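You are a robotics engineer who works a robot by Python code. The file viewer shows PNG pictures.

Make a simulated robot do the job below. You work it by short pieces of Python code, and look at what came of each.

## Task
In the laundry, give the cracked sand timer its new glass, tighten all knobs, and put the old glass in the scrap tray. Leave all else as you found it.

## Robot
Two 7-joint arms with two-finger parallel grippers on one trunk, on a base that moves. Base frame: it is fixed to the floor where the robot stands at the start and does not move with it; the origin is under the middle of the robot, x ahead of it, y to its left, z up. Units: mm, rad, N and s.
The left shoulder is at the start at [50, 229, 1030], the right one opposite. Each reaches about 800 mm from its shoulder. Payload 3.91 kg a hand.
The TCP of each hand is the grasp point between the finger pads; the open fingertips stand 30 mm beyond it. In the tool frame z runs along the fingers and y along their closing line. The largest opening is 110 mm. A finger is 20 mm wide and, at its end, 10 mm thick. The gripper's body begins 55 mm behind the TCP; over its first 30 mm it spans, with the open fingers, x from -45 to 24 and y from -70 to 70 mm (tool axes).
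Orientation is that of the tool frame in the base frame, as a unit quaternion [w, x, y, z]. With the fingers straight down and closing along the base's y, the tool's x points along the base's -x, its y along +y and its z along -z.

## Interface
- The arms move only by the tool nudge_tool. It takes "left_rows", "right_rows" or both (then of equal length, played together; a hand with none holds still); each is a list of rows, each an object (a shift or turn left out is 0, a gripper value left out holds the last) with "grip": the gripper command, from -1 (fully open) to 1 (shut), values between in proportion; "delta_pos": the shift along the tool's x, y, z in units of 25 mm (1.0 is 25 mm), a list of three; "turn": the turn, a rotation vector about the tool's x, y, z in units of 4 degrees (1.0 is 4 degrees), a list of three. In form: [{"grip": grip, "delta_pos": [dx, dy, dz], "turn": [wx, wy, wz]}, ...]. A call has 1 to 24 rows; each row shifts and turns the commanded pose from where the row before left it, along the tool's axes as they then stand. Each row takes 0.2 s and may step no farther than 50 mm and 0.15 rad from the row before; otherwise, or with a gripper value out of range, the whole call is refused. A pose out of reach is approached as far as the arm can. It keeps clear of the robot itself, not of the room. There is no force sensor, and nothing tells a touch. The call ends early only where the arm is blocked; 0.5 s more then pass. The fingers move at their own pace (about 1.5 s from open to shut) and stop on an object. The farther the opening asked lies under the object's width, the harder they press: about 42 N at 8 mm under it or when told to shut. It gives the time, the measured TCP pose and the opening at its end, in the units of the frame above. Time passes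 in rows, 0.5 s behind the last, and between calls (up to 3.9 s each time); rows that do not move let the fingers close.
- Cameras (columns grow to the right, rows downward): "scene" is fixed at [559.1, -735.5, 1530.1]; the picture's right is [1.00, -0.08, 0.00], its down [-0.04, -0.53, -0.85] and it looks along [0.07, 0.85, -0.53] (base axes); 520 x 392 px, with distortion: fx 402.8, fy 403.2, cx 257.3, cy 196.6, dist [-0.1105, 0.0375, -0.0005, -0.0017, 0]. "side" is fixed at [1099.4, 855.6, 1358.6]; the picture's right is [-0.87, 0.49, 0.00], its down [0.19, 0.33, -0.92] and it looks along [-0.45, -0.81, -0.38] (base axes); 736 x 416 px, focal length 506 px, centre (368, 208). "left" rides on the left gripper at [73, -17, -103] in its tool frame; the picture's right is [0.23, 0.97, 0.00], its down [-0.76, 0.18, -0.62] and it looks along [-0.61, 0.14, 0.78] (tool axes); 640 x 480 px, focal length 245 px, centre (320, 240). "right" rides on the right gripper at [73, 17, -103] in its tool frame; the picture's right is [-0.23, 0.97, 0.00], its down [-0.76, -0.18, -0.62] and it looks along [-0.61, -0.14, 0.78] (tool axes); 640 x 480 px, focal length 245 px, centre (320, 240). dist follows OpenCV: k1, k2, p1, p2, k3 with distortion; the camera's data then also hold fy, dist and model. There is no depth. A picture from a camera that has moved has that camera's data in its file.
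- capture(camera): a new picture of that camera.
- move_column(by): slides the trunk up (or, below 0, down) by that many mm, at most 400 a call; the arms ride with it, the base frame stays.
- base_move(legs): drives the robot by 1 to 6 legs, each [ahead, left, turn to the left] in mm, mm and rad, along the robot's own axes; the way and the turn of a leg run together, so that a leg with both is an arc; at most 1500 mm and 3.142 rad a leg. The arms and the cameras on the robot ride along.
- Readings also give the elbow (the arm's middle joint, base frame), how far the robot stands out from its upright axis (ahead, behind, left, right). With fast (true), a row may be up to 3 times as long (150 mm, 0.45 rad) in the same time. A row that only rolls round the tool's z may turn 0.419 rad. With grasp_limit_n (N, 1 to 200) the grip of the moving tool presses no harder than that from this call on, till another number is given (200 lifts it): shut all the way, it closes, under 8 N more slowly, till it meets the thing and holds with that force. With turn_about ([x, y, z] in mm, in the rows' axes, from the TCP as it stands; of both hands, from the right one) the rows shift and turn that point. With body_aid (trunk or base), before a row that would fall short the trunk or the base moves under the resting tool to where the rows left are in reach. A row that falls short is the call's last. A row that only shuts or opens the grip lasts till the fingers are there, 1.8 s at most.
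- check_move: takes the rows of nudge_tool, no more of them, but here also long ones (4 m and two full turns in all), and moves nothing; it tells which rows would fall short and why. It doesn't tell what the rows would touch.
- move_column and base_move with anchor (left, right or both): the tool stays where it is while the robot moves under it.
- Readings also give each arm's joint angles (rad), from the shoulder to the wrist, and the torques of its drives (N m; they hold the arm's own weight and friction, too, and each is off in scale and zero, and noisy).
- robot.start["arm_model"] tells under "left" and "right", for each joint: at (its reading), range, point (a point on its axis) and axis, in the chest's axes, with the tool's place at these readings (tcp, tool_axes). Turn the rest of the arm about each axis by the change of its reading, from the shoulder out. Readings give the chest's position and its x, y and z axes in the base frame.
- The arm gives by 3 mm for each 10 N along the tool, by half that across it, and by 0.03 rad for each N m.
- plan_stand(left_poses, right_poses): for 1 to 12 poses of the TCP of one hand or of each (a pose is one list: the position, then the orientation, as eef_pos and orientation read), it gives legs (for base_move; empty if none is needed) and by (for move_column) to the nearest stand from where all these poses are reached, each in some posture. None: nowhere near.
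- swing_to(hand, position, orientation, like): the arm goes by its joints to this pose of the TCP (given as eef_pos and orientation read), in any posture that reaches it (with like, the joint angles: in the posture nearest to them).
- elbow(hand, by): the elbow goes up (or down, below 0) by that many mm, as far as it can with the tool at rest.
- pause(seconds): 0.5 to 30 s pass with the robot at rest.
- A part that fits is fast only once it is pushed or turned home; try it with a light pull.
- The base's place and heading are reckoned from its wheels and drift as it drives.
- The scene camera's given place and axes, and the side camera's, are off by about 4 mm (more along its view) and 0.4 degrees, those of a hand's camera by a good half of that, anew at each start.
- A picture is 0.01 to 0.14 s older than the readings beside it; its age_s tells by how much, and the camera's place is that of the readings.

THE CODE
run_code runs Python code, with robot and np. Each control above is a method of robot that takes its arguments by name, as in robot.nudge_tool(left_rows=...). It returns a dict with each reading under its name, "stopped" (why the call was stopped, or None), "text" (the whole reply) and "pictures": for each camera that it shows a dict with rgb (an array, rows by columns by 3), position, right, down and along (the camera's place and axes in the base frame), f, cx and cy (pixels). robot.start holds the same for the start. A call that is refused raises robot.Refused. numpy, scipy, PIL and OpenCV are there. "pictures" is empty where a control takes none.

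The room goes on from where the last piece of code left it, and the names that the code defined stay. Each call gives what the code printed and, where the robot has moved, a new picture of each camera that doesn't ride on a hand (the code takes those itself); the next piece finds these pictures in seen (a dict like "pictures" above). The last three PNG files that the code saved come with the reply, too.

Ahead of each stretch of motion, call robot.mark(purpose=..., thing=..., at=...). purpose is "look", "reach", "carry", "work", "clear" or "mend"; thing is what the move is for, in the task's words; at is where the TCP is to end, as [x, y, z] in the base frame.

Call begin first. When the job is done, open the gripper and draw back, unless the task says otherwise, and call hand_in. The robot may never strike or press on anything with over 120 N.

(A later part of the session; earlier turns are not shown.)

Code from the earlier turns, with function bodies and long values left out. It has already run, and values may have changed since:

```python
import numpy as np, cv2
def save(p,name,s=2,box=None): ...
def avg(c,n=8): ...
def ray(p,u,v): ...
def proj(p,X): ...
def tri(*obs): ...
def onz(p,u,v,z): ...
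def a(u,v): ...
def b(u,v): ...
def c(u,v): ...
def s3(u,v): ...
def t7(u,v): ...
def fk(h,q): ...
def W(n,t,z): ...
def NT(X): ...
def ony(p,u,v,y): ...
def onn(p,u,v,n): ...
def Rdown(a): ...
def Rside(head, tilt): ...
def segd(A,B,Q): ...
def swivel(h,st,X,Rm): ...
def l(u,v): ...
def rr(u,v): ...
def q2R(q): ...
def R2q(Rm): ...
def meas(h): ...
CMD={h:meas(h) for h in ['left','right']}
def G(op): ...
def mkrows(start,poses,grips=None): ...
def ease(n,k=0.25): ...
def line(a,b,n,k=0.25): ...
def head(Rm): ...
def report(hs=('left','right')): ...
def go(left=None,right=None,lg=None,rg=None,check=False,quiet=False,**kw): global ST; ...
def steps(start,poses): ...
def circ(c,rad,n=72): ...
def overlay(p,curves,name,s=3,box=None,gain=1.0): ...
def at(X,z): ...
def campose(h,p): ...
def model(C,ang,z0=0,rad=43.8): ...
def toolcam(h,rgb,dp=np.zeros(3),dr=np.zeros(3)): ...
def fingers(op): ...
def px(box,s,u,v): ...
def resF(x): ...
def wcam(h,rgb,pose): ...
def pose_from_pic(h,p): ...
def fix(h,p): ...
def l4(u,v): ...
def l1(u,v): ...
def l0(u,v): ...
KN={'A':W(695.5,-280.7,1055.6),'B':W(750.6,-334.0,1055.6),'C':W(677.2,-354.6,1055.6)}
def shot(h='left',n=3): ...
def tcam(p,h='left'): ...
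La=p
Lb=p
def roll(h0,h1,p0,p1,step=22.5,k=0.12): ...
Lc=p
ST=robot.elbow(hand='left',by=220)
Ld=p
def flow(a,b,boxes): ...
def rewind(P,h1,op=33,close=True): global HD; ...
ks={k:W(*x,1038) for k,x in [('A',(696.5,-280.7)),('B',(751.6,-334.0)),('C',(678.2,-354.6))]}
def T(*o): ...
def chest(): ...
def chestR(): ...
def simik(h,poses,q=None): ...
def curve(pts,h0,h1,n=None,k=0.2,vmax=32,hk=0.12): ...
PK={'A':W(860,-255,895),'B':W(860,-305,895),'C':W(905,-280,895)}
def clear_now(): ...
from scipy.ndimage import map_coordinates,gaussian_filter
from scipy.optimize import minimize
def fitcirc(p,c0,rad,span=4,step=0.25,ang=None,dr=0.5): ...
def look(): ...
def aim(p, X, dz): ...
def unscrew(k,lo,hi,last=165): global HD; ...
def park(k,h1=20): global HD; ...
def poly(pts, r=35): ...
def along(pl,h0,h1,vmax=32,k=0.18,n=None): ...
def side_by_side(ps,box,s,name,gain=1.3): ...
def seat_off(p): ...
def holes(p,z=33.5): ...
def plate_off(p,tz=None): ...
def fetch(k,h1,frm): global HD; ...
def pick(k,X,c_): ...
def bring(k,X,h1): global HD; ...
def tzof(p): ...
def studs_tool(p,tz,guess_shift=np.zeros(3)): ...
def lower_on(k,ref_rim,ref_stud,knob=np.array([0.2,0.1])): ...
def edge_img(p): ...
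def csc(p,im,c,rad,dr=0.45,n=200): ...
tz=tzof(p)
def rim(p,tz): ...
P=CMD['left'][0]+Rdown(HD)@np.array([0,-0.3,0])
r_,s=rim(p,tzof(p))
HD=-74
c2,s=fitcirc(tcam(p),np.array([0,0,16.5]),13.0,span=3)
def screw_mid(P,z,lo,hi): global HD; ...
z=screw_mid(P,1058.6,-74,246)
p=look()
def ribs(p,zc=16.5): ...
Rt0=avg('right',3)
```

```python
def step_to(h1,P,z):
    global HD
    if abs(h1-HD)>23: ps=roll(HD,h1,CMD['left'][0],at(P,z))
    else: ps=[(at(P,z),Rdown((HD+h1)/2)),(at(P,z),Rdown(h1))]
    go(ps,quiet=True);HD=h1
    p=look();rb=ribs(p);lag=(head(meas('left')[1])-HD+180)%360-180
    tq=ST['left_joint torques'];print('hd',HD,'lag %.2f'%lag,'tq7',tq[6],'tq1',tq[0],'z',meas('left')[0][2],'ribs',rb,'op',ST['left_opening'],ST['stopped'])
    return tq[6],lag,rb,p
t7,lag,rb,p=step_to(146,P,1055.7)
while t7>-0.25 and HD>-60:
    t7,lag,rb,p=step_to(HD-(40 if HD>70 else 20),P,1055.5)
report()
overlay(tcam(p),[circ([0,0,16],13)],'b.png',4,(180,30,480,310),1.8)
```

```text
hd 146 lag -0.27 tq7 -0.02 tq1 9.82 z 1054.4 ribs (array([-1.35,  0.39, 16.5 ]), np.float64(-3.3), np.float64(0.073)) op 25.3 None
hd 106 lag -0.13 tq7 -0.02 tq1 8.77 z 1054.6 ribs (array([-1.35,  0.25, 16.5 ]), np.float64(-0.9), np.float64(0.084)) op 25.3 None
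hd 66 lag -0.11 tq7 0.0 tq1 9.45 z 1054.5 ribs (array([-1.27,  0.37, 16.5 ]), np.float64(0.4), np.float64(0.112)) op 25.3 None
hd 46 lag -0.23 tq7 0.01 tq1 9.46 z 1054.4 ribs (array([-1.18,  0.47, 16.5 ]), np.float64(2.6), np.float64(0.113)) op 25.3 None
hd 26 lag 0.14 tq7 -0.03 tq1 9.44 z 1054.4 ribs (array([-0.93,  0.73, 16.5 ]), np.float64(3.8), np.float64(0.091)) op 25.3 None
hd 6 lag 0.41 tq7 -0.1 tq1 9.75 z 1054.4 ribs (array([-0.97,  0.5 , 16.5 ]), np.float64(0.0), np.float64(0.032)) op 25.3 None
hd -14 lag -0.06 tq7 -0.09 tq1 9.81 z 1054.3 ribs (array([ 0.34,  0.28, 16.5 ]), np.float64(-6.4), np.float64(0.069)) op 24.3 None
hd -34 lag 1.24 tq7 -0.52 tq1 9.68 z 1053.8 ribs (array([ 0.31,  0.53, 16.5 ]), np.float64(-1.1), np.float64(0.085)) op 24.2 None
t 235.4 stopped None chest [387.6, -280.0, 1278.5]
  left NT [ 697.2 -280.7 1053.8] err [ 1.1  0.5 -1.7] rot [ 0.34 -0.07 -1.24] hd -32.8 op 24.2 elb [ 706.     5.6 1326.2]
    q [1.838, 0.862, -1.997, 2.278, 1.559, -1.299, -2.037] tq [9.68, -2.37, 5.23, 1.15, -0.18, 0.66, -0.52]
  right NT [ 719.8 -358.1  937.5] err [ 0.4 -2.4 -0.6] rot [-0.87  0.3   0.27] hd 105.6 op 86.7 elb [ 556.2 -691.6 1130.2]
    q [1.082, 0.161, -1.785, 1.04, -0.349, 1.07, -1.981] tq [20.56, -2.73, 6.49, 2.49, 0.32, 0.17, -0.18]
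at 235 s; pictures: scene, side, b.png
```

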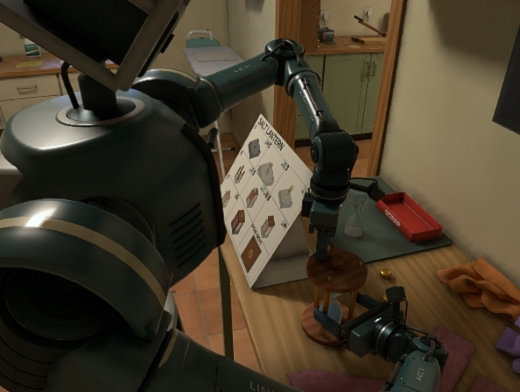

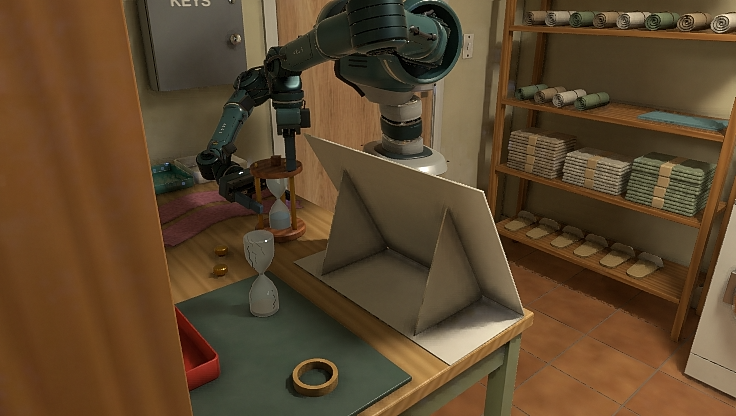

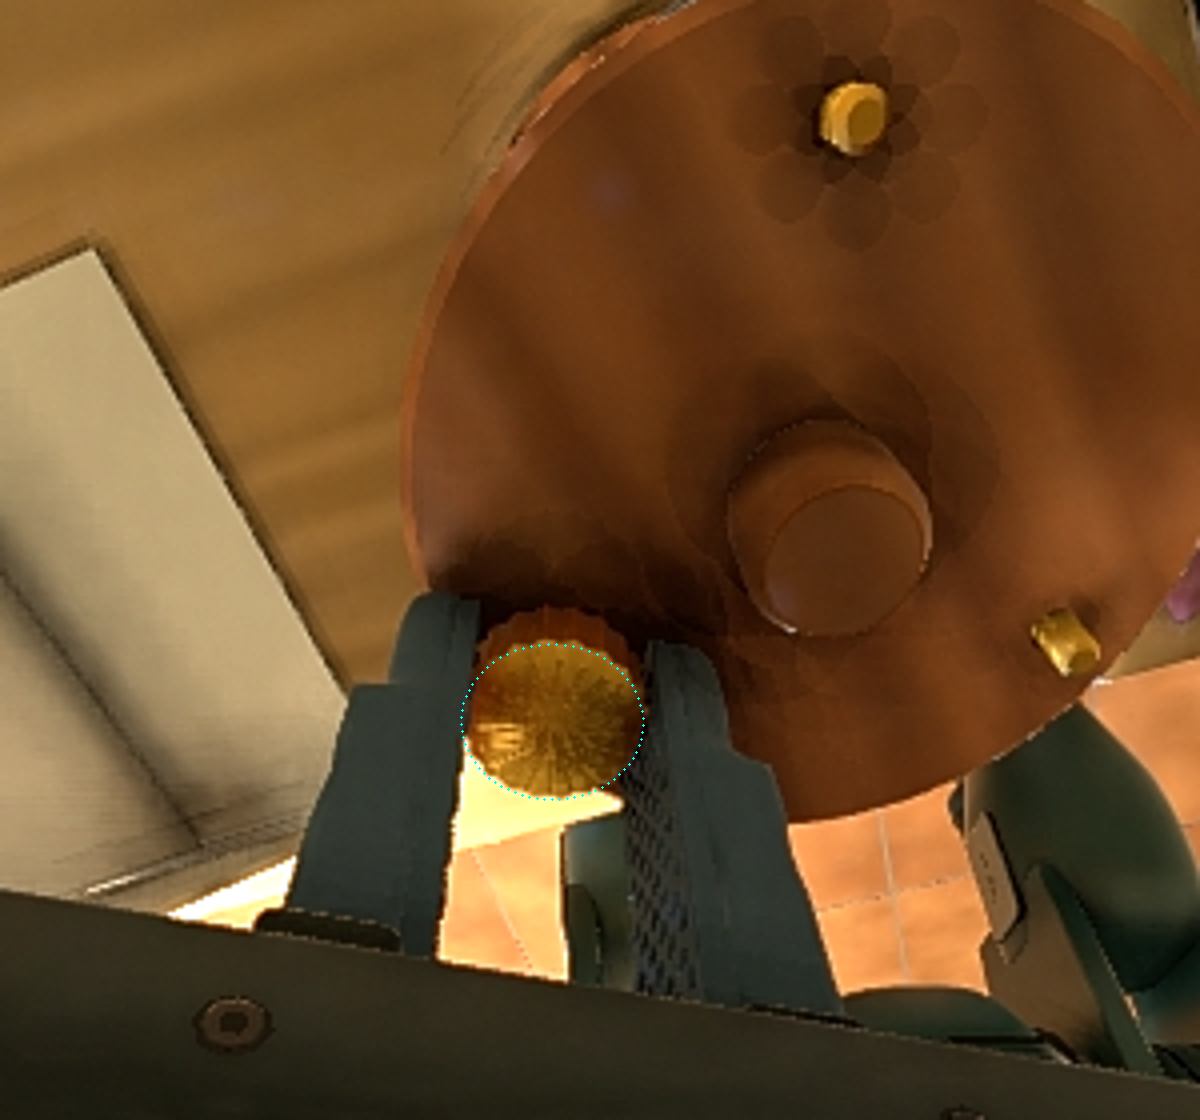

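```python
pa=p
t7,lag,rb,p=step_to(HD-9,P,1055.5)
side_by_side([pa,p],(285,175,355,240),11,'a.png',1.8)
Rt1=avg('right',3);print(flow(Rt0,Rt1,[(455,115,505,150),(90,50,150,135),(370,200,410,265)]))
```

```text
hd -43 lag 0.95 tq7 -0.55 tq1 10.1 z 1053.7 ribs (array([ 0.16,  0.26, 16.5 ]), np.float64(1.8), np.float64(0.216)) op 24.4 None
[(-4.54, -1.07, 0.99), (-2.3, 1.05, 0.92), (0.01, -0.08, 1.0)]
at 236 s; pictures: scene, side, a.png
```

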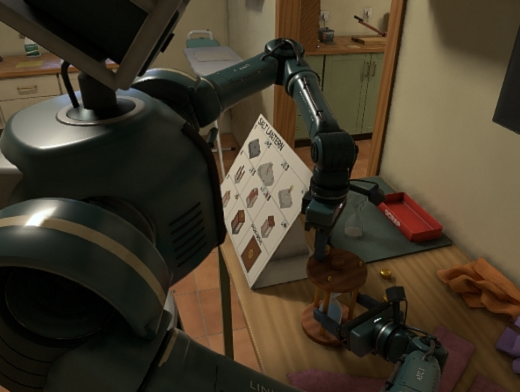

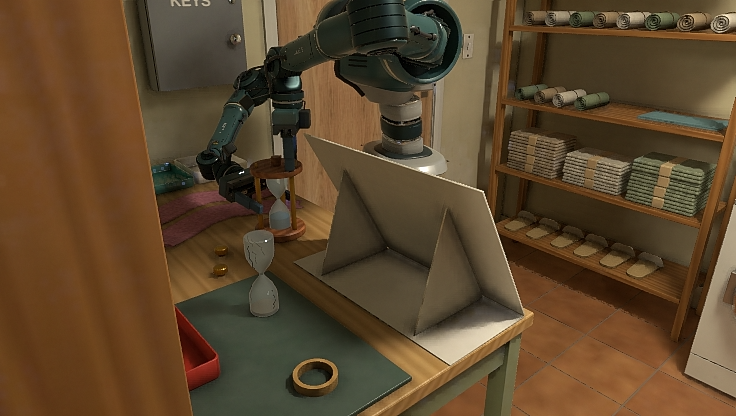

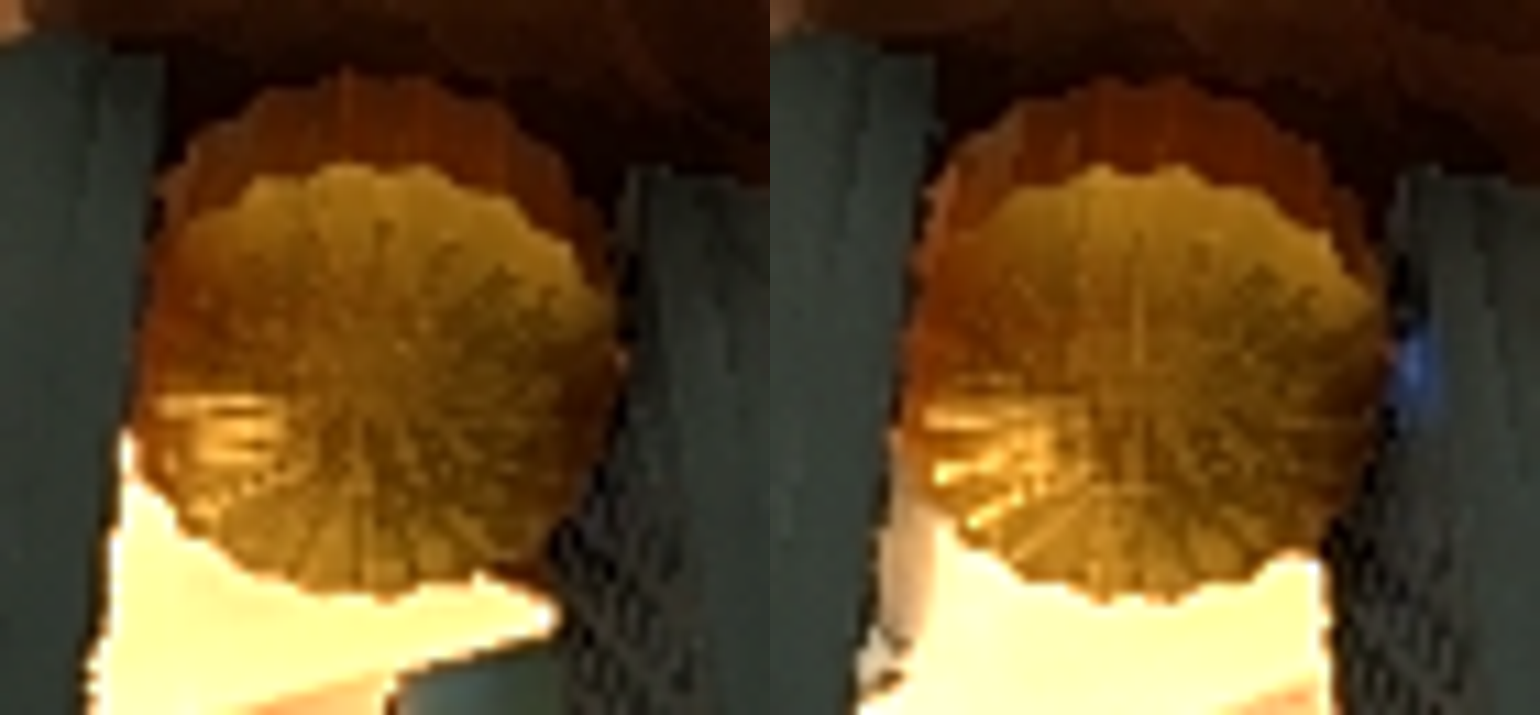

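```python
def ribphase(p,zc=16.3,dbg=False):
    tc=tcam(p);c,s=fitcirc(tc,np.array([0,0,zc]),13.0,span=2.5);im=edge_img(p)
    out=[]
    for lo,hi in [(-54,54),(144,216)]:
        a=np.radians(np.arange(lo,hi,1.));rs=np.arange(11.6,14.4,.1);rr_=[]
        for t in a:
            uv=proj(tc,c+np.outer(rs,[np.cos(t),np.sin(t),0]))-.5
            v=np.stack([map_coordinates(im[...,k],[uv[:,1],uv[:,0]],order=3,prefilter=False) for k in range(3)],1)
            g=np.linalg.norm(np.diff(v,axis=0),axis=1)**3;rr_.append((g*(rs[1:]-.05)).sum()/g.sum())
        rr_=np.array(rr_);rr_-=np.polyval(np.polyfit(a,rr_,3),a);z=np.mean(rr_*np.exp(20j*a))
        out.append((round(np.degrees(np.angle(z))/20%18,1),round(abs(z)*2,2)))
    return out
for nm,q in [('La',La),('Lb',Lb),('Lc',Lc),('Ld',Ld),('pa',pa),('p',p)]:print(nm,ribphase(q))
```

```text
La [(np.float64(17.7), np.float64(0.23)), (np.float64(1.3), np.float64(0.09))]
Lb [(np.float64(17.4), np.float64(0.28)), (np.float64(1.0), np.float64(0.24))]
Lc [(np.float64(17.5), np.float64(0.26)), (np.float64(0.6), np.float64(0.2))]
Ld [(np.float64(17.9), np.float64(0.17)), (np.float64(0.2), np.float64(0.12))]
pa [(np.float64(16.8), np.float64(0.26)), (np.float64(1.1), np.float64(0.24))]
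p [(np.float64(14.7), np.float64(0.28)), (np.float64(14.9), np.float64(0.27))]
at 236 s; pictures: none, as the robot has not moved
```

```python
pb=p
t7,lag,rb,p=step_to(HD-8,P,1055.5);print(ribphase(p))
side_by_side([pb,p],(285,175,355,240),11,'a.png',1.8)
Rt2=avg('right',3);print(flow(Rt1,Rt2,[(455,115,505,150),(90,50,150,135),(370,200,410,265)]))
report()
```

```text
hd -51 lag 1.01 tq7 -0.42 tq1 9.64 z 1053.6 ribs (array([-0.33,  0.2 , 16.5 ]), np.float64(8.4), np.float64(0.288)) op 25.1 None
[(np.float64(6.9), np.float64(0.24)), (np.float64(8.0), np.float64(0.18))]
[(1.29, 0.34, 0.99), (0.78, -0.7, 0.98), (-0.03, -0.05, 1.0)]
t 236.9 stopped None chest [388.6, -280.2, 1280.4]
  left NT [ 697.6 -280.6 1053.6] err [ 1.5  0.5 -1.9] rot [ 0.32 -0.12 -1.01] hd -50.0 op 25.1 elb [ 710.     4.8 1326.3]
    q [1.84, 0.862, -2.007, 2.278, 1.553, -1.288, -2.339] tq [9.64, -2.84, 5.04, 0.57, -0.17, 0.49, -0.42]
  right NT [ 719.8 -357.9  937.4] err [ 0.3 -2.1 -0.7] rot [-0.7   0.23  0.21] hd 105.9 op 86.7 elb [ 555.8 -691.8 1131.1]
    q [1.08, 0.155, -1.787, 1.03, -0.351, 1.077, -1.983] tq [19.68, -3.45, 6.61, 2.18, 0.49, 0.54, -0.21]
at 237 s; pictures: scene, side, a.png
```

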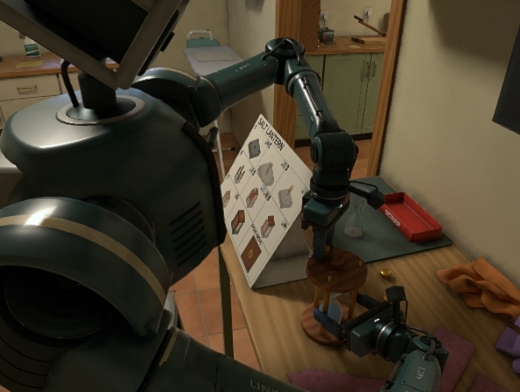

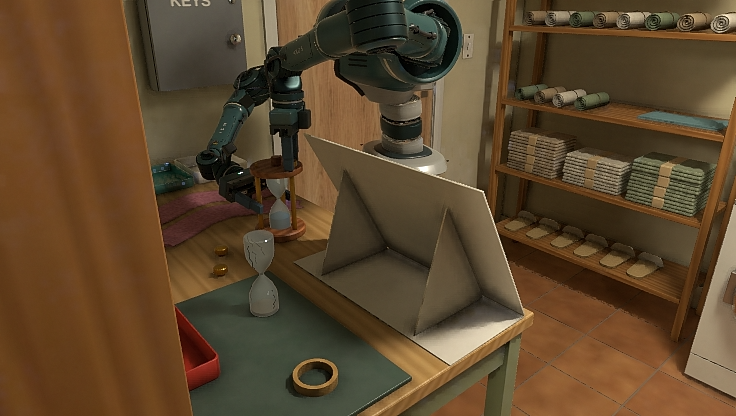

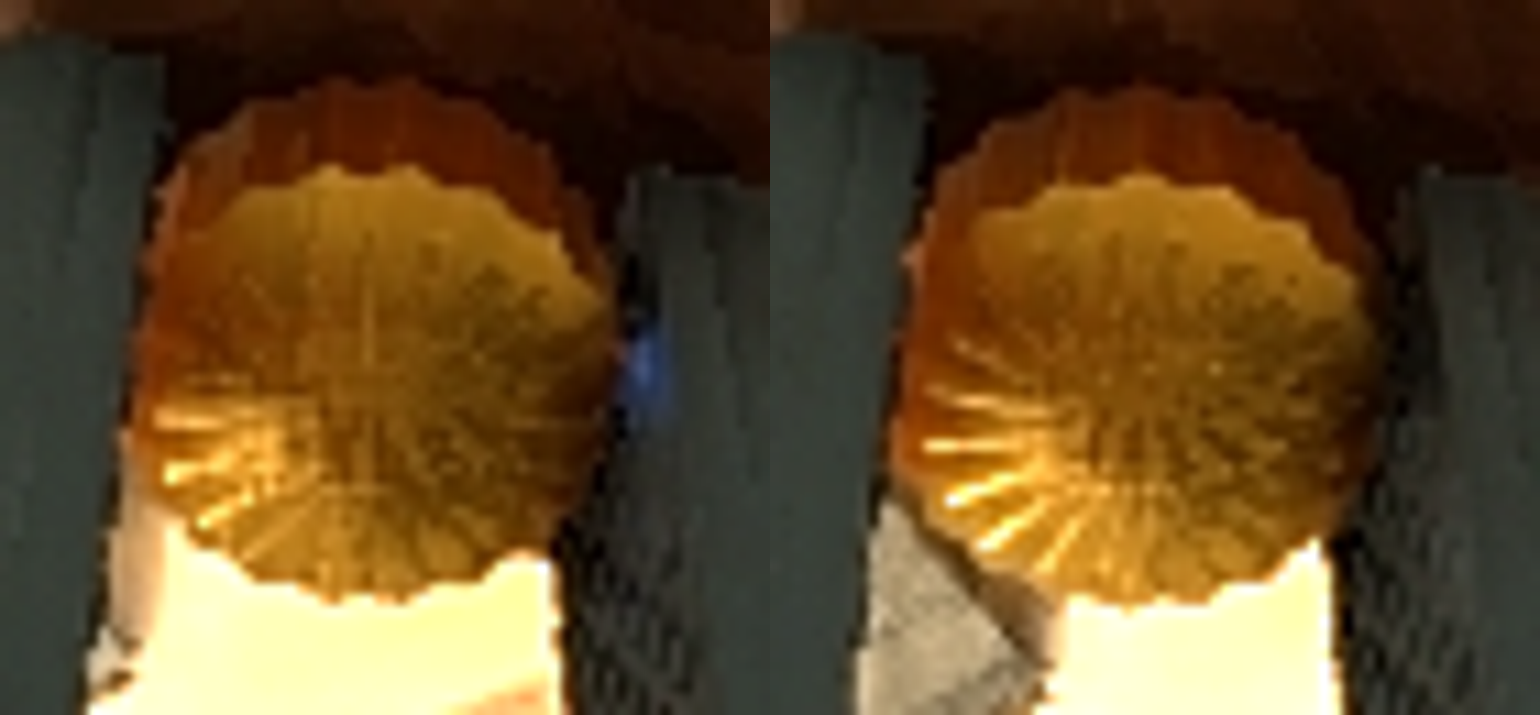

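```python
robot.mark(purpose='clear',thing='knob 1',at=[float(x) for x in CMD['left'][0]])
go([CMD['left']],lg=[G(34)],quiet=True)
def fetch(k,h1,frm):
    global HD
    X=at(PK[k],894.0)
    robot.mark(purpose='reach',thing='knob %d'%('ABC'.index(k)+1),at=[float(x) for x in X])
    pl=poly([CMD['left'][0],at(frm,1104),at(X,1104),at(X,918)],r=40)
    lp=along(pl,HD,h1,vmax=34,k=0.15);n=len(lp)
    while True:
        w=np.r_[0,ease(n-3,.12),1,1]
        if np.diff(w).max()*abs(h1-HD)<=8.4:break
        n+=1
    lp=along(pl,HD,h1,k=0.15,n=n);lp=[(x[0],Rdown(HD+(h1-HD)*s)) for x,s in zip(lp,w)]
    sm=simik('left',lp+[(X,Rdown(h1))]);cl=[round(o[2]) for o in sm];print(len(lp),cl[-1],sm[-1][0].round(2),[(NT(x[0]).round().astype(int).tolist(),round(head(x[1]))) for x in lp])
    assert min(cl)>20
    go(lp,quiet=True);HD=h1;report(['left']);print('clear',clear_now())
    p=look();tz=tzof(p)
    c_,s=fitcirc(tcam(p),np.array([0,0,tz-876.3]),13.0,span=4);print('knob in tool',c_.round(2),round(s,2))
    overlay(tcam(p),[circ(c_,13)],'a.png',5,(230,130,410,290),1.5)
    return X,c_,s
X,c_,s=fetch('B',35,KN['A'])
assert s>0.75 and np.hypot(*c_[:2])<3.5
X=pick('B',X,c_)
KN['B']=W(751.4,-333.4,1055.6)
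bring('B',X,140)
p=look();HB=p;tz=tzof(p);print(tz)
rB,s=rim(p,tz);print('rim',rB.round(2),s)
sB,s=fitcirc(tcam(p),studs_tool(p,tz)['B'],2.6,span=2,dr=0.4);print('stud',sB.round(2),s, 'by pattern',(rB+Rdown(HD).T@(at(ks['B'],0)-W(708.8,-323.1,0))).round(2))
overlay(tcam(p),[circ(sB,2.4,24),circ([0,0,tz-1031],.2,6),circ(rB,56.3)],'b.png',7,(190,90,370,240),1.6)
```

```text
15 40 [ 1.49  0.55 -2.11  1.4   1.6  -0.99 -1.38] [([696, -281, 1066], -51), ([698, -281, 1089], -47), ([721, -285, 1103], -39), ([749, -289, 1104], -31), ([777, -292, 1104], -24), ([805, -296, 1104], -16), ([833, -300, 1104], -8), ([857, -304, 1092], 0), ([865, -305, 1065], 8), ([865, -305, 1036], 15), ([865, -305, 1008], 23), ([865, -305, 980], 31), ([865, -305, 952], 35), ([865, -305, 928], 35), ([865, -305, 918], 35)]
t 241.5 stopped None chest [388.6, -280.3, 1279.8]
  left NT [ 865.4 -304.3  916.1] err [ 0.4  0.7 -1.9] rot [0.27 0.24 0.4 ] hd 34.6 op 33.7 elb [ 744.   -77.7 1259.7]
    q [1.532, 0.571, -2.093, 1.435, 1.613, -1.033, -1.379] tq [13.52, -0.79, 4.55, -0.54, -0.18, 0.06, 0.11]
clear 51
knob in tool [ 0.52  0.12 39.76] 0.74
Traceback (most recent call last):
  File "code73", line 23, in <module>
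    assert s>0.75 and np.hypot(*c_[:2])<3.5
           ^^^^^^^^^^^^^^^^^^^^^^^^^^^^^^^^
AssertionError
at 242 s; pictures: scene, side, a.png
```

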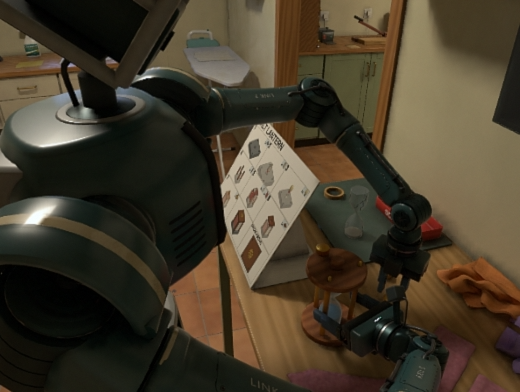

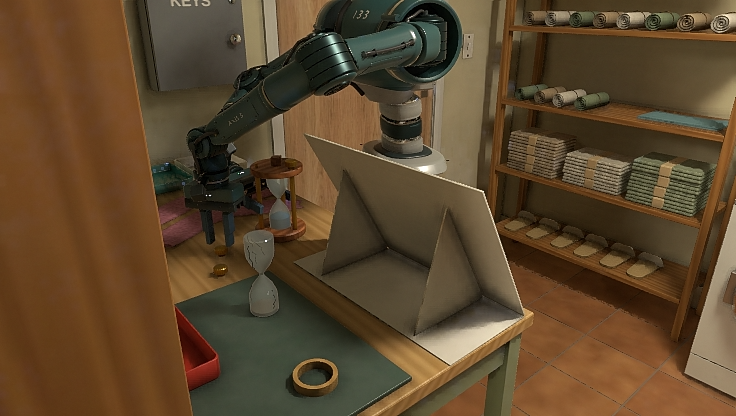

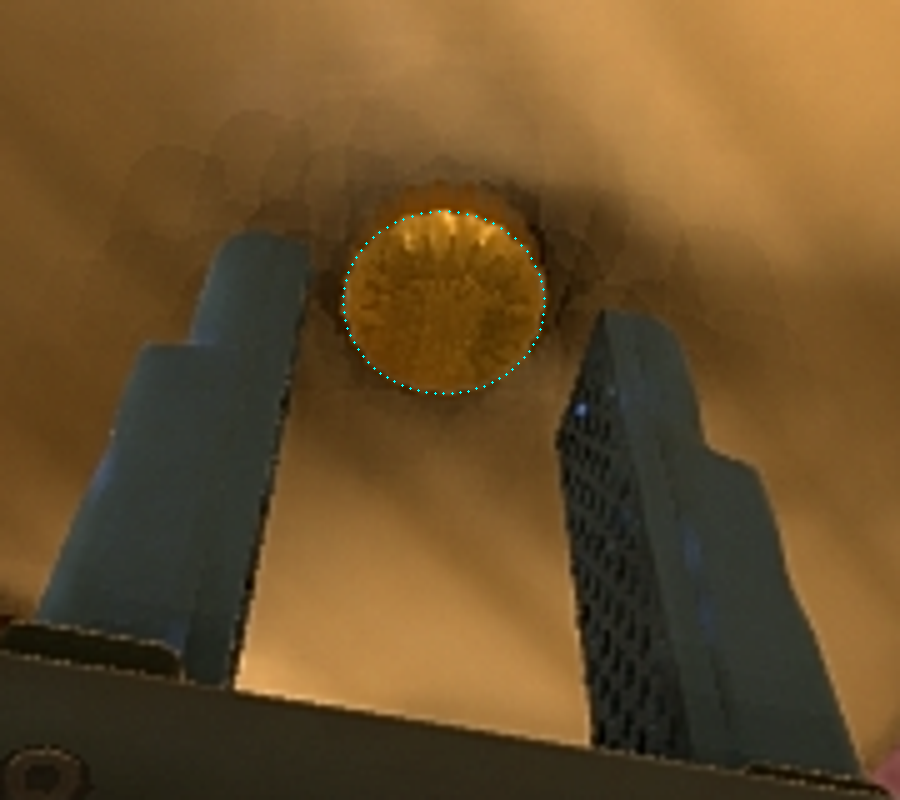

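```python
X=pick('B',X,c_)
KN['B']=W(751.4,-333.4,1055.6)
bring('B',X,150)
p=look();HB=p;tz=tzof(p);print(tz)
rB,s=rim(p,tz);print('rim',rB.round(2),s)
sB,s=fitcirc(tcam(p),studs_tool(p,tz)['B'],2.6,span=2,dr=0.4);print('stud',sB.round(2),s, 'by pattern',(rB+Rdown(HD).T@(at(ks['B'],0)-W(708.8,-323.1,0))).round(2))
overlay(tcam(p),[circ(sB,2.4,24),circ([0,0,tz-1031],.2,6),circ(rB,56.3)],'b.png',6,(220,40,420,240),1.6)
```

```text
t 243.2 stopped None chest [388.6, -280.4, 1279.8]
  left NT [ 864.5 -305.1  892.8] err [-0.8 -0.3 -1.2] rot [ 0.32  0.13 -0.21] hd 35.2 op 24.9 elb [ 746.1  -84.3 1243. ]
    q [1.477, 0.548, -2.091, 1.382, 1.595, -1.0, -1.384] tq [14.22, -0.34, 4.25, 0.04, -0.04, -0.01, 0.07]
clear 39
  knob in tool [ 1.03 -0.06 15.  ] 0.709
  knob in tool [ 0.46  0.06 16.  ] 0.715
  knob in tool [-0.13  0.25 17.  ] 0.707
20 (np.float64(19.150091997287632), np.float64(0.13669434550239376)) [([865, -305, 900], 35), ([865, -305, 913], 35), ([865, -305, 932], 35), ([865, -305, 952], 38), ([865, -305, 971], 46), ([865, -305, 990], 53), ([865, -305, 1009], 61), ([865, -305, 1028], 69), ([865, -305, 1047], 77)]
t 247.4 stopped None chest [388.4, -280.2, 1278.6]
  left NT [ 750.4 -334.9 1095.1] err [-1.  -1.5 -2.9] rot [0.04 0.23 0.2 ] hd 149.8 op 25.0 elb [ 713.3  -54.8 1386.4]
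    q [2.039, 0.632, -2.098, 1.998, 1.836, -1.216, 0.988] tq [12.22, -0.98, 4.77, -1.33, -0.14, 0.04, 0.0]
1095.8005904608399
rim [ 40.89 -11.48  75.2 ] 0.9165985458137125
stud [-0.64  0.22 64.8 ] 0.6817016735335323 by pattern [-1.62  0.48 75.2 ]
at 247 s; pictures: scene, side, b.png
```

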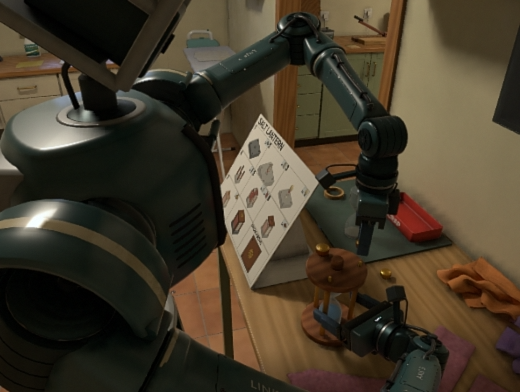

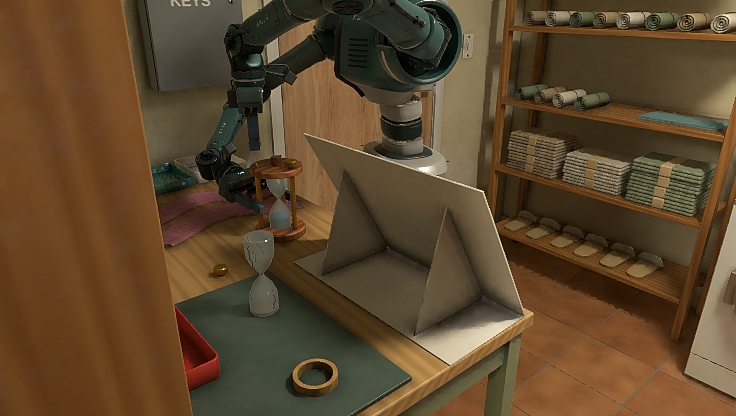

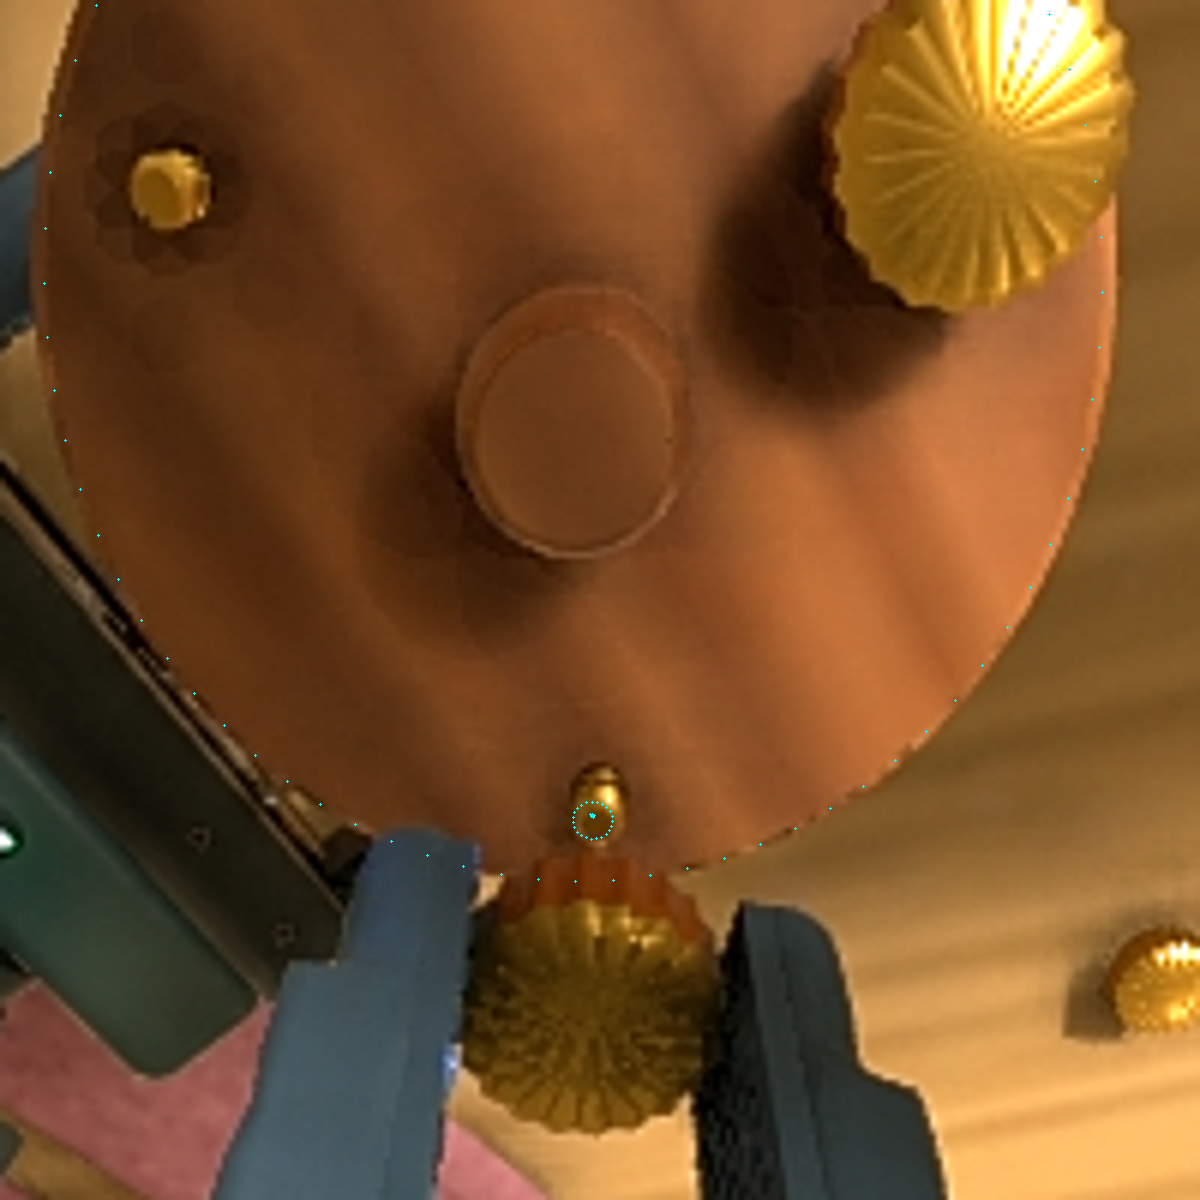

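```python
def set_on(k,ref_rim,ref_stud,knob=np.array([0.3,0.1])):
    P,d=lower_on(k,ref_rim,ref_stud,knob)
    if np.hypot(*d)>1.6: return None
    P=P+Rdown(HD)@np.r_[d*.8,0];KN[k]=at(P,1055.6)
    robot.mark(purpose='work',thing='knob %d (screw on)'%('ABC'.index(k)+1),at=[float(x) for x in KN[k]])
    go([(at(P,z),Rdown(HD)) for z in (1068.5,1066.5,1064.5,1062.5)],quiet=True);report(['left'])
    if meas('left')[0][2]>1062.6: print('stands on the stud?');return None
    go([(at(P,z),Rdown(HD)) for z in (1061,1059.5,1058)],quiet=True);report(['left'])
    p=look();r_,s=rim(p,tzof(p));print(round(tzof(p),1),(r_-ref_rim+ref_stud).round(2))
    return P
P=set_on('B',rB,np.array([-1.4,0.5,0]))
```

```text
t 248.9 stopped None chest [387.5, -280.6, 1277.5]
  left NT [ 753.  -334.2 1066.8] err [ 0.5 -0.5 -2.7] rot [-0.09  0.13  0.2 ] hd 149.8 op 25.0 elb [ 722.9  -61.6 1376.9]
    q [1.995, 0.613, -2.143, 1.99, 1.782, -1.155, 1.0] tq [11.8, -1.67, 4.61, -1.43, -0.1, 0.03, 0.05]
tz 1067.4 stud off [ 0.08 -0.56] 0.91
t 250.1 stopped None chest [387.5, -280.6, 1277.5]
  left NT [ 752.1 -333.9 1060.5] err [-0.2  0.2 -2. ] rot [-0.08  0.24  0.2 ] hd 149.8 op 25.0 elb [ 723.9  -63.9 1372.3]
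    q [1.981, 0.609, -2.15, 1.988, 1.766, -1.145, 1.005] tq [11.91, -1.36, 4.75, -1.35, -0.21, 0.07, 0.07]
t 250.9 stopped None chest [387.2, -280.2, 1277.6]
  left NT [ 752.2 -333.8 1058.9] err [-0.1  0.3  0.9] rot [-0.19  0.26  0.2 ] hd 149.8 op 25.0 elb [ 724.2  -62.9 1368.3]
    q [1.976, 0.607, -2.15, 1.988, 1.761, -1.141, 1.009] tq [9.8, -2.7, 4.23, -1.28, -0.07, 0.61, 0.08]
1058.6 [ -0.15  -0.57 -37.22]
at 251 s; pictures: scene, side, b.png
```

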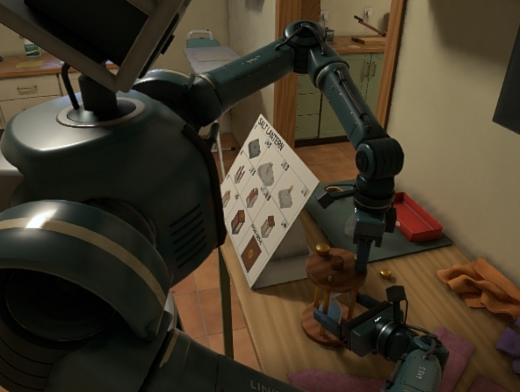

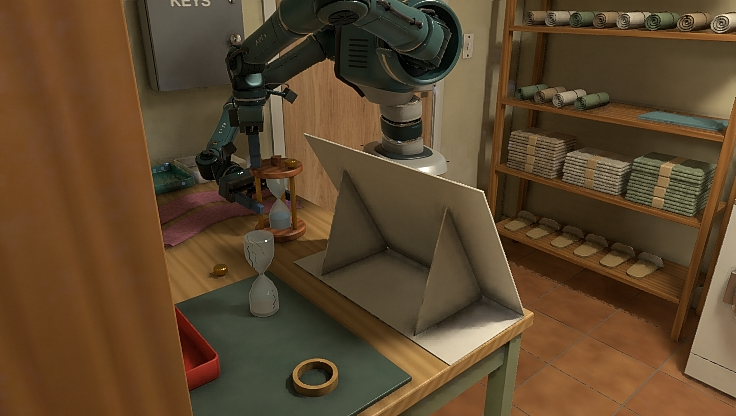

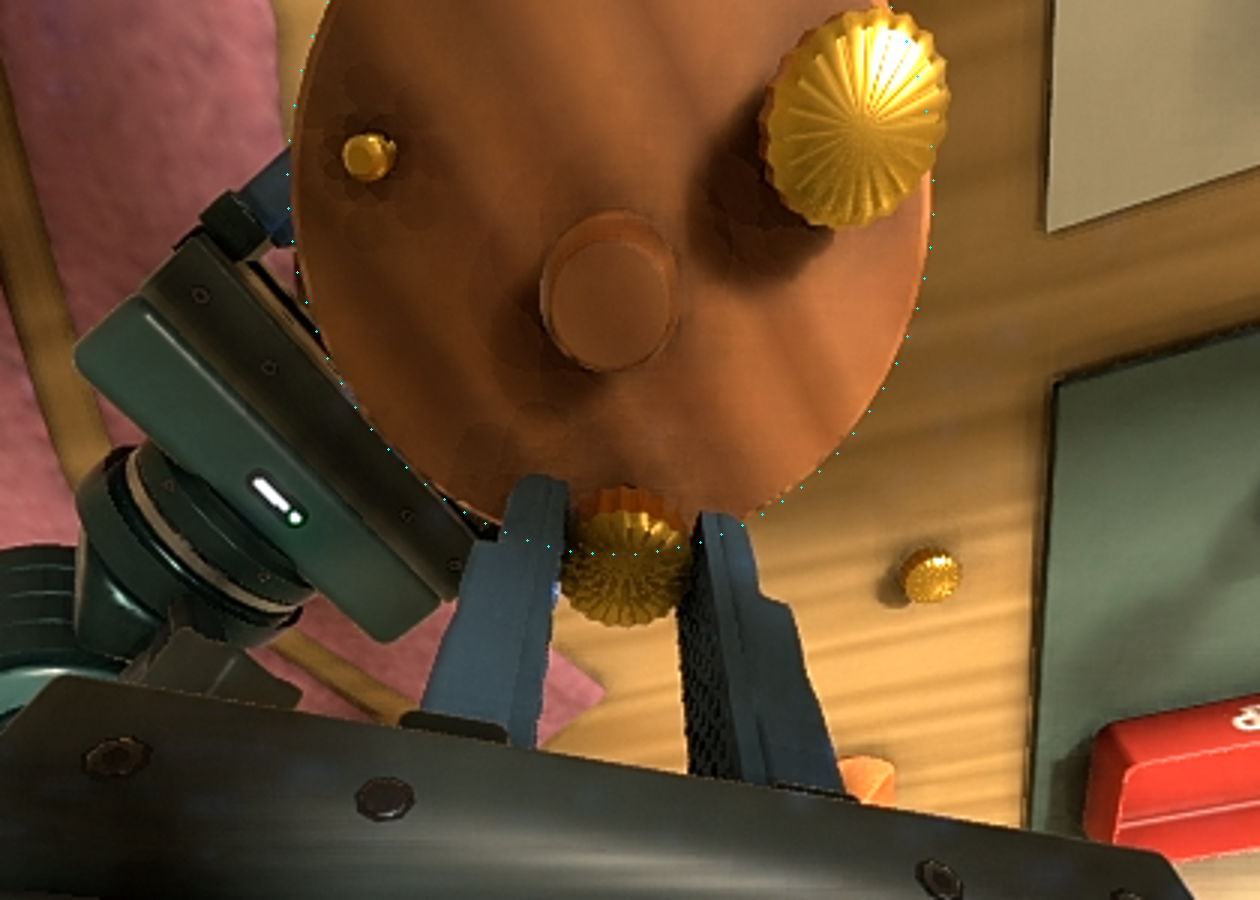

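```python
go(roll(HD,-68,at(P,1058),at(P,1057.7)),quiet=True);HD=-68;report(['left'])
go([(at(P,z),Rdown(HD)) for z in (1060.2,1062.7)],quiet=True);report(['left'])
held=ST['left_joint torques'][0]>12.9
print('held',held,tzof(look()))
if held:
    z=screw_mid(P,1059.6,-68,250)
    t7,lag,rb,p=step_to(20,P,1056.4);print(ribphase(p))
```

```text
t 253.6 stopped None chest [387.1, -280.5, 1277.7]
  left NT [ 751.9 -334.2 1059.1] err [-0.4 -0.1  1.4] rot [-0.11 -0.2   0.43] hd -68.4 op 25.0 elb [ 730.2  -47.  1337.6]
    q [1.841, 0.668, -1.988, 1.991, 1.67, -1.265, -2.777] tq [11.2, -1.04, 4.75, -1.77, -0.51, 0.21, -0.02]
t 254.1 stopped None chest [387.7, -280.4, 1277.5]
  left NT [ 752.  -334.7 1059.2] err [-0.3 -0.6 -3.5] rot [ 0.09 -0.31  0.33] hd -68.3 op 25.0 elb [ 730.2  -47.  1337.6]
    q [1.841, 0.667, -1.986, 1.99, 1.67, -1.267, -2.773] tq [14.59, -1.48, 7.48, -1.5, -0.29, 0.23, 0.13]
held True 1058.9668993079608
t 258.8 stopped None chest [388.1, -281.2, 1274.1]
  left NT [ 753.1 -334.9 1058.4] err [ 0.8 -0.7 -1.2] rot [-0.02 -0.32 -0.2 ] hd -109.8 op 24.9 elb [ 724.7  -70.6 1384.9]
    q [2.039, 0.572, -2.224, 1.991, 1.803, -1.082, 2.752] tq [12.49, -0.6, 4.63, -2.22, -0.57, 0.16, 0.04]
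t 262.4 stopped None chest [386.7, -280.3, 1278.2]
  left NT [ 752.1 -333.9 1057.2] err [-0.2  0.2 -1.1] rot [-0.1   0.05  0.17] hd -68.2 op 24.9 elb [ 732.7  -48.1 1336. ]
    q [1.82, 0.674, -1.972, 1.993, 1.653, -1.271, -2.768] tq [11.77, -1.21, 5.1, -0.6, -0.15, 0.05, -0.01]
t 266.9 stopped None chest [388.5, -281.7, 1277.5]
  left NT [ 751.6 -334.3 1056.8] err [-0.7 -0.2 -1.5] rot [-0.1  -0.24 -0.2 ] hd -109.8 op 24.9 elb [ 722.5  -68.6 1381.2]
    q [2.014, 0.581, -2.204, 1.991, 1.782, -1.094, 2.759] tq [12.17, -0.9, 4.7, -1.56, -0.35, 0.17, 0.07]
t 270.5 stopped None chest [388.5, -281.7, 1277.6]
  left NT [ 752.7 -333.8 1055.8] err [ 0.4  0.3 -1.3] rot [-0.05 -0.1   0.17] hd -68.2 op 24.9 elb [ 730.7  -48.3 1331.8]
    q [1.815, 0.674, -1.965, 1.99, 1.653, -1.278, -2.77] tq [11.67, -0.58, 5.29, -0.83, -0.15, 0.0, 0.01]
t 275.0 stopped None chest [388.3, -281.7, 1277.5]
  left NT [ 752.2 -333.7 1055.3] err [-0.1  0.4 -1.8] rot [-0.32  0.02  0.21] hd -110.2 op 24.4 elb [ 722.7  -68.5 1381.3]
    q [2.014, 0.581, -2.211, 1.988, 1.789, -1.087, 2.745] tq [12.35, -0.58, 4.95, -2.19, -0.5, 0.24, 0.02]
hd 20 lag 0.01 tq7 -0.04 tq1 11.9 z 1054.9 ribs (array([-1.26,  0.57, 16.5 ]), np.float64(-0.9), np.float64(0.095)) op 24.3 None
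[(np.float64(1.2), np.float64(0.22)), (np.float64(4.7), np.float64(0.18))]
at 278 s; pictures: scene, side
```

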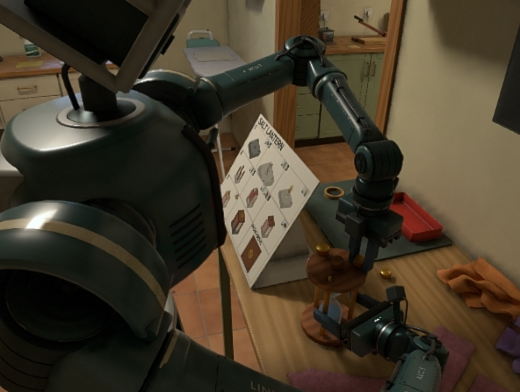

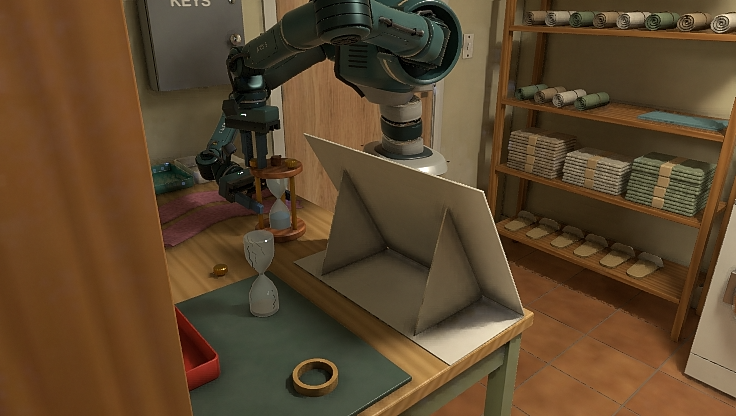

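```python
def phase(p):
    (a,wa),(b_,wb)=ribphase(p);return np.degrees(np.angle(wa*np.exp(1j*np.radians(a*20))+wb*np.exp(1j*np.radians(b_*20))))/20
def tighten(P,z,lo,p):
    ph=phase(p);t7=0;peak=0
    while HD>lo+7:
        st=8 if peak<-0.2 else 15
        st=min(st,HD-lo)
        t7,lag,rb,p=step_to(HD-st,P,z);ph2=phase(p);slip=(ph-ph2+4)%18-4;ph=ph2;peak=min(peak,t7)
        print('   step',st,'slip %.1f'%slip,ribphase(p))
        if st==8 and slip>6 and peak<-0.35:print('tight');break
    return p
p=tighten(P,1056.3,-68,p)
overlay(tcam(p),[circ([0,0,16],13)],'b.png',4,(180,30,480,310),1.8)
report()
```

```text
hd 5 lag 0.35 tq7 -0.21 tq1 11.51 z 1054.8 ribs (array([-1.3 ,  0.22, 16.5 ]), np.float64(-0.6), np.float64(0.086)) op 24.3 None
   step 15 slip 1.4 [(np.float64(1.3), np.float64(0.17)), (np.float64(1.4), np.float64(0.17))]
hd -3 lag 0.40 tq7 -0.35 tq1 11.7 z 1054.8 ribs (array([-1.13,  0.21, 16.5 ]), np.float64(2.5), np.float64(0.084)) op 24.1 None
   step 8 slip 1.4 [(np.float64(17.8), np.float64(0.12)), (np.float64(18.0), np.float64(0.24))]
hd -11 lag 0.95 tq7 -0.46 tq1 11.13 z 1054.8 ribs (array([-1.18,  0.33, 16.5 ]), np.float64(4.1), np.float64(0.105)) op 24.1 None
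   step 8 slip 1.7 [(np.float64(15.7), np.float64(0.24)), (np.float64(16.9), np.float64(0.22))]
hd -19 lag 0.69 tq7 -0.56 tq1 11.68 z 1054.8 ribs (array([-0.95,  0.47, 16.5 ]), np.float64(5.2), np.float64(0.18)) op 24.3 None
   step 8 slip 1.9 [(np.float64(13.1), np.float64(0.1)), (np.float64(14.9), np.float64(0.23))]
hd -27 lag 0.87 tq7 -0.5 tq1 11.76 z 1054.8 ribs (array([-1.02,  0.35, 16.5 ]), np.float64(-5.2), np.float64(0.139)) op 24.6 None
   step 8 slip 6.3 [(np.float64(7.6), np.float64(0.19)), (np.float64(8.6), np.float64(0.18))]
tight
t 281.6 stopped None chest [388.4, -281.7, 1277.5]
  left NT [ 753.9 -333.1 1054.8] err [ 1.6  1.  -1.5] rot [ 0.13  0.1  -0.87] hd -26.1 op 24.6 elb [ 731.2  -48.  1334.1]
    q [1.824, 0.67, -1.979, 1.991, 1.653, -1.265, -2.033] tq [11.76, -1.37, 5.25, -0.12, -0.24, 0.01, -0.5]
  right NT [ 719.9 -357.7  937.4] err [ 0.5 -2.  -0.7] rot [-0.74 -0.07  0.23] hd 105.8 op 86.7 elb [ 559.6 -692.4 1128.4]
    q [1.086, 0.161, -1.787, 1.042, -0.351, 1.068, -1.976] tq [18.84, -2.72, 6.51, 2.28, 0.4, 0.58, -0.33]
at 282 s; pictures: scene, side, b.png
```

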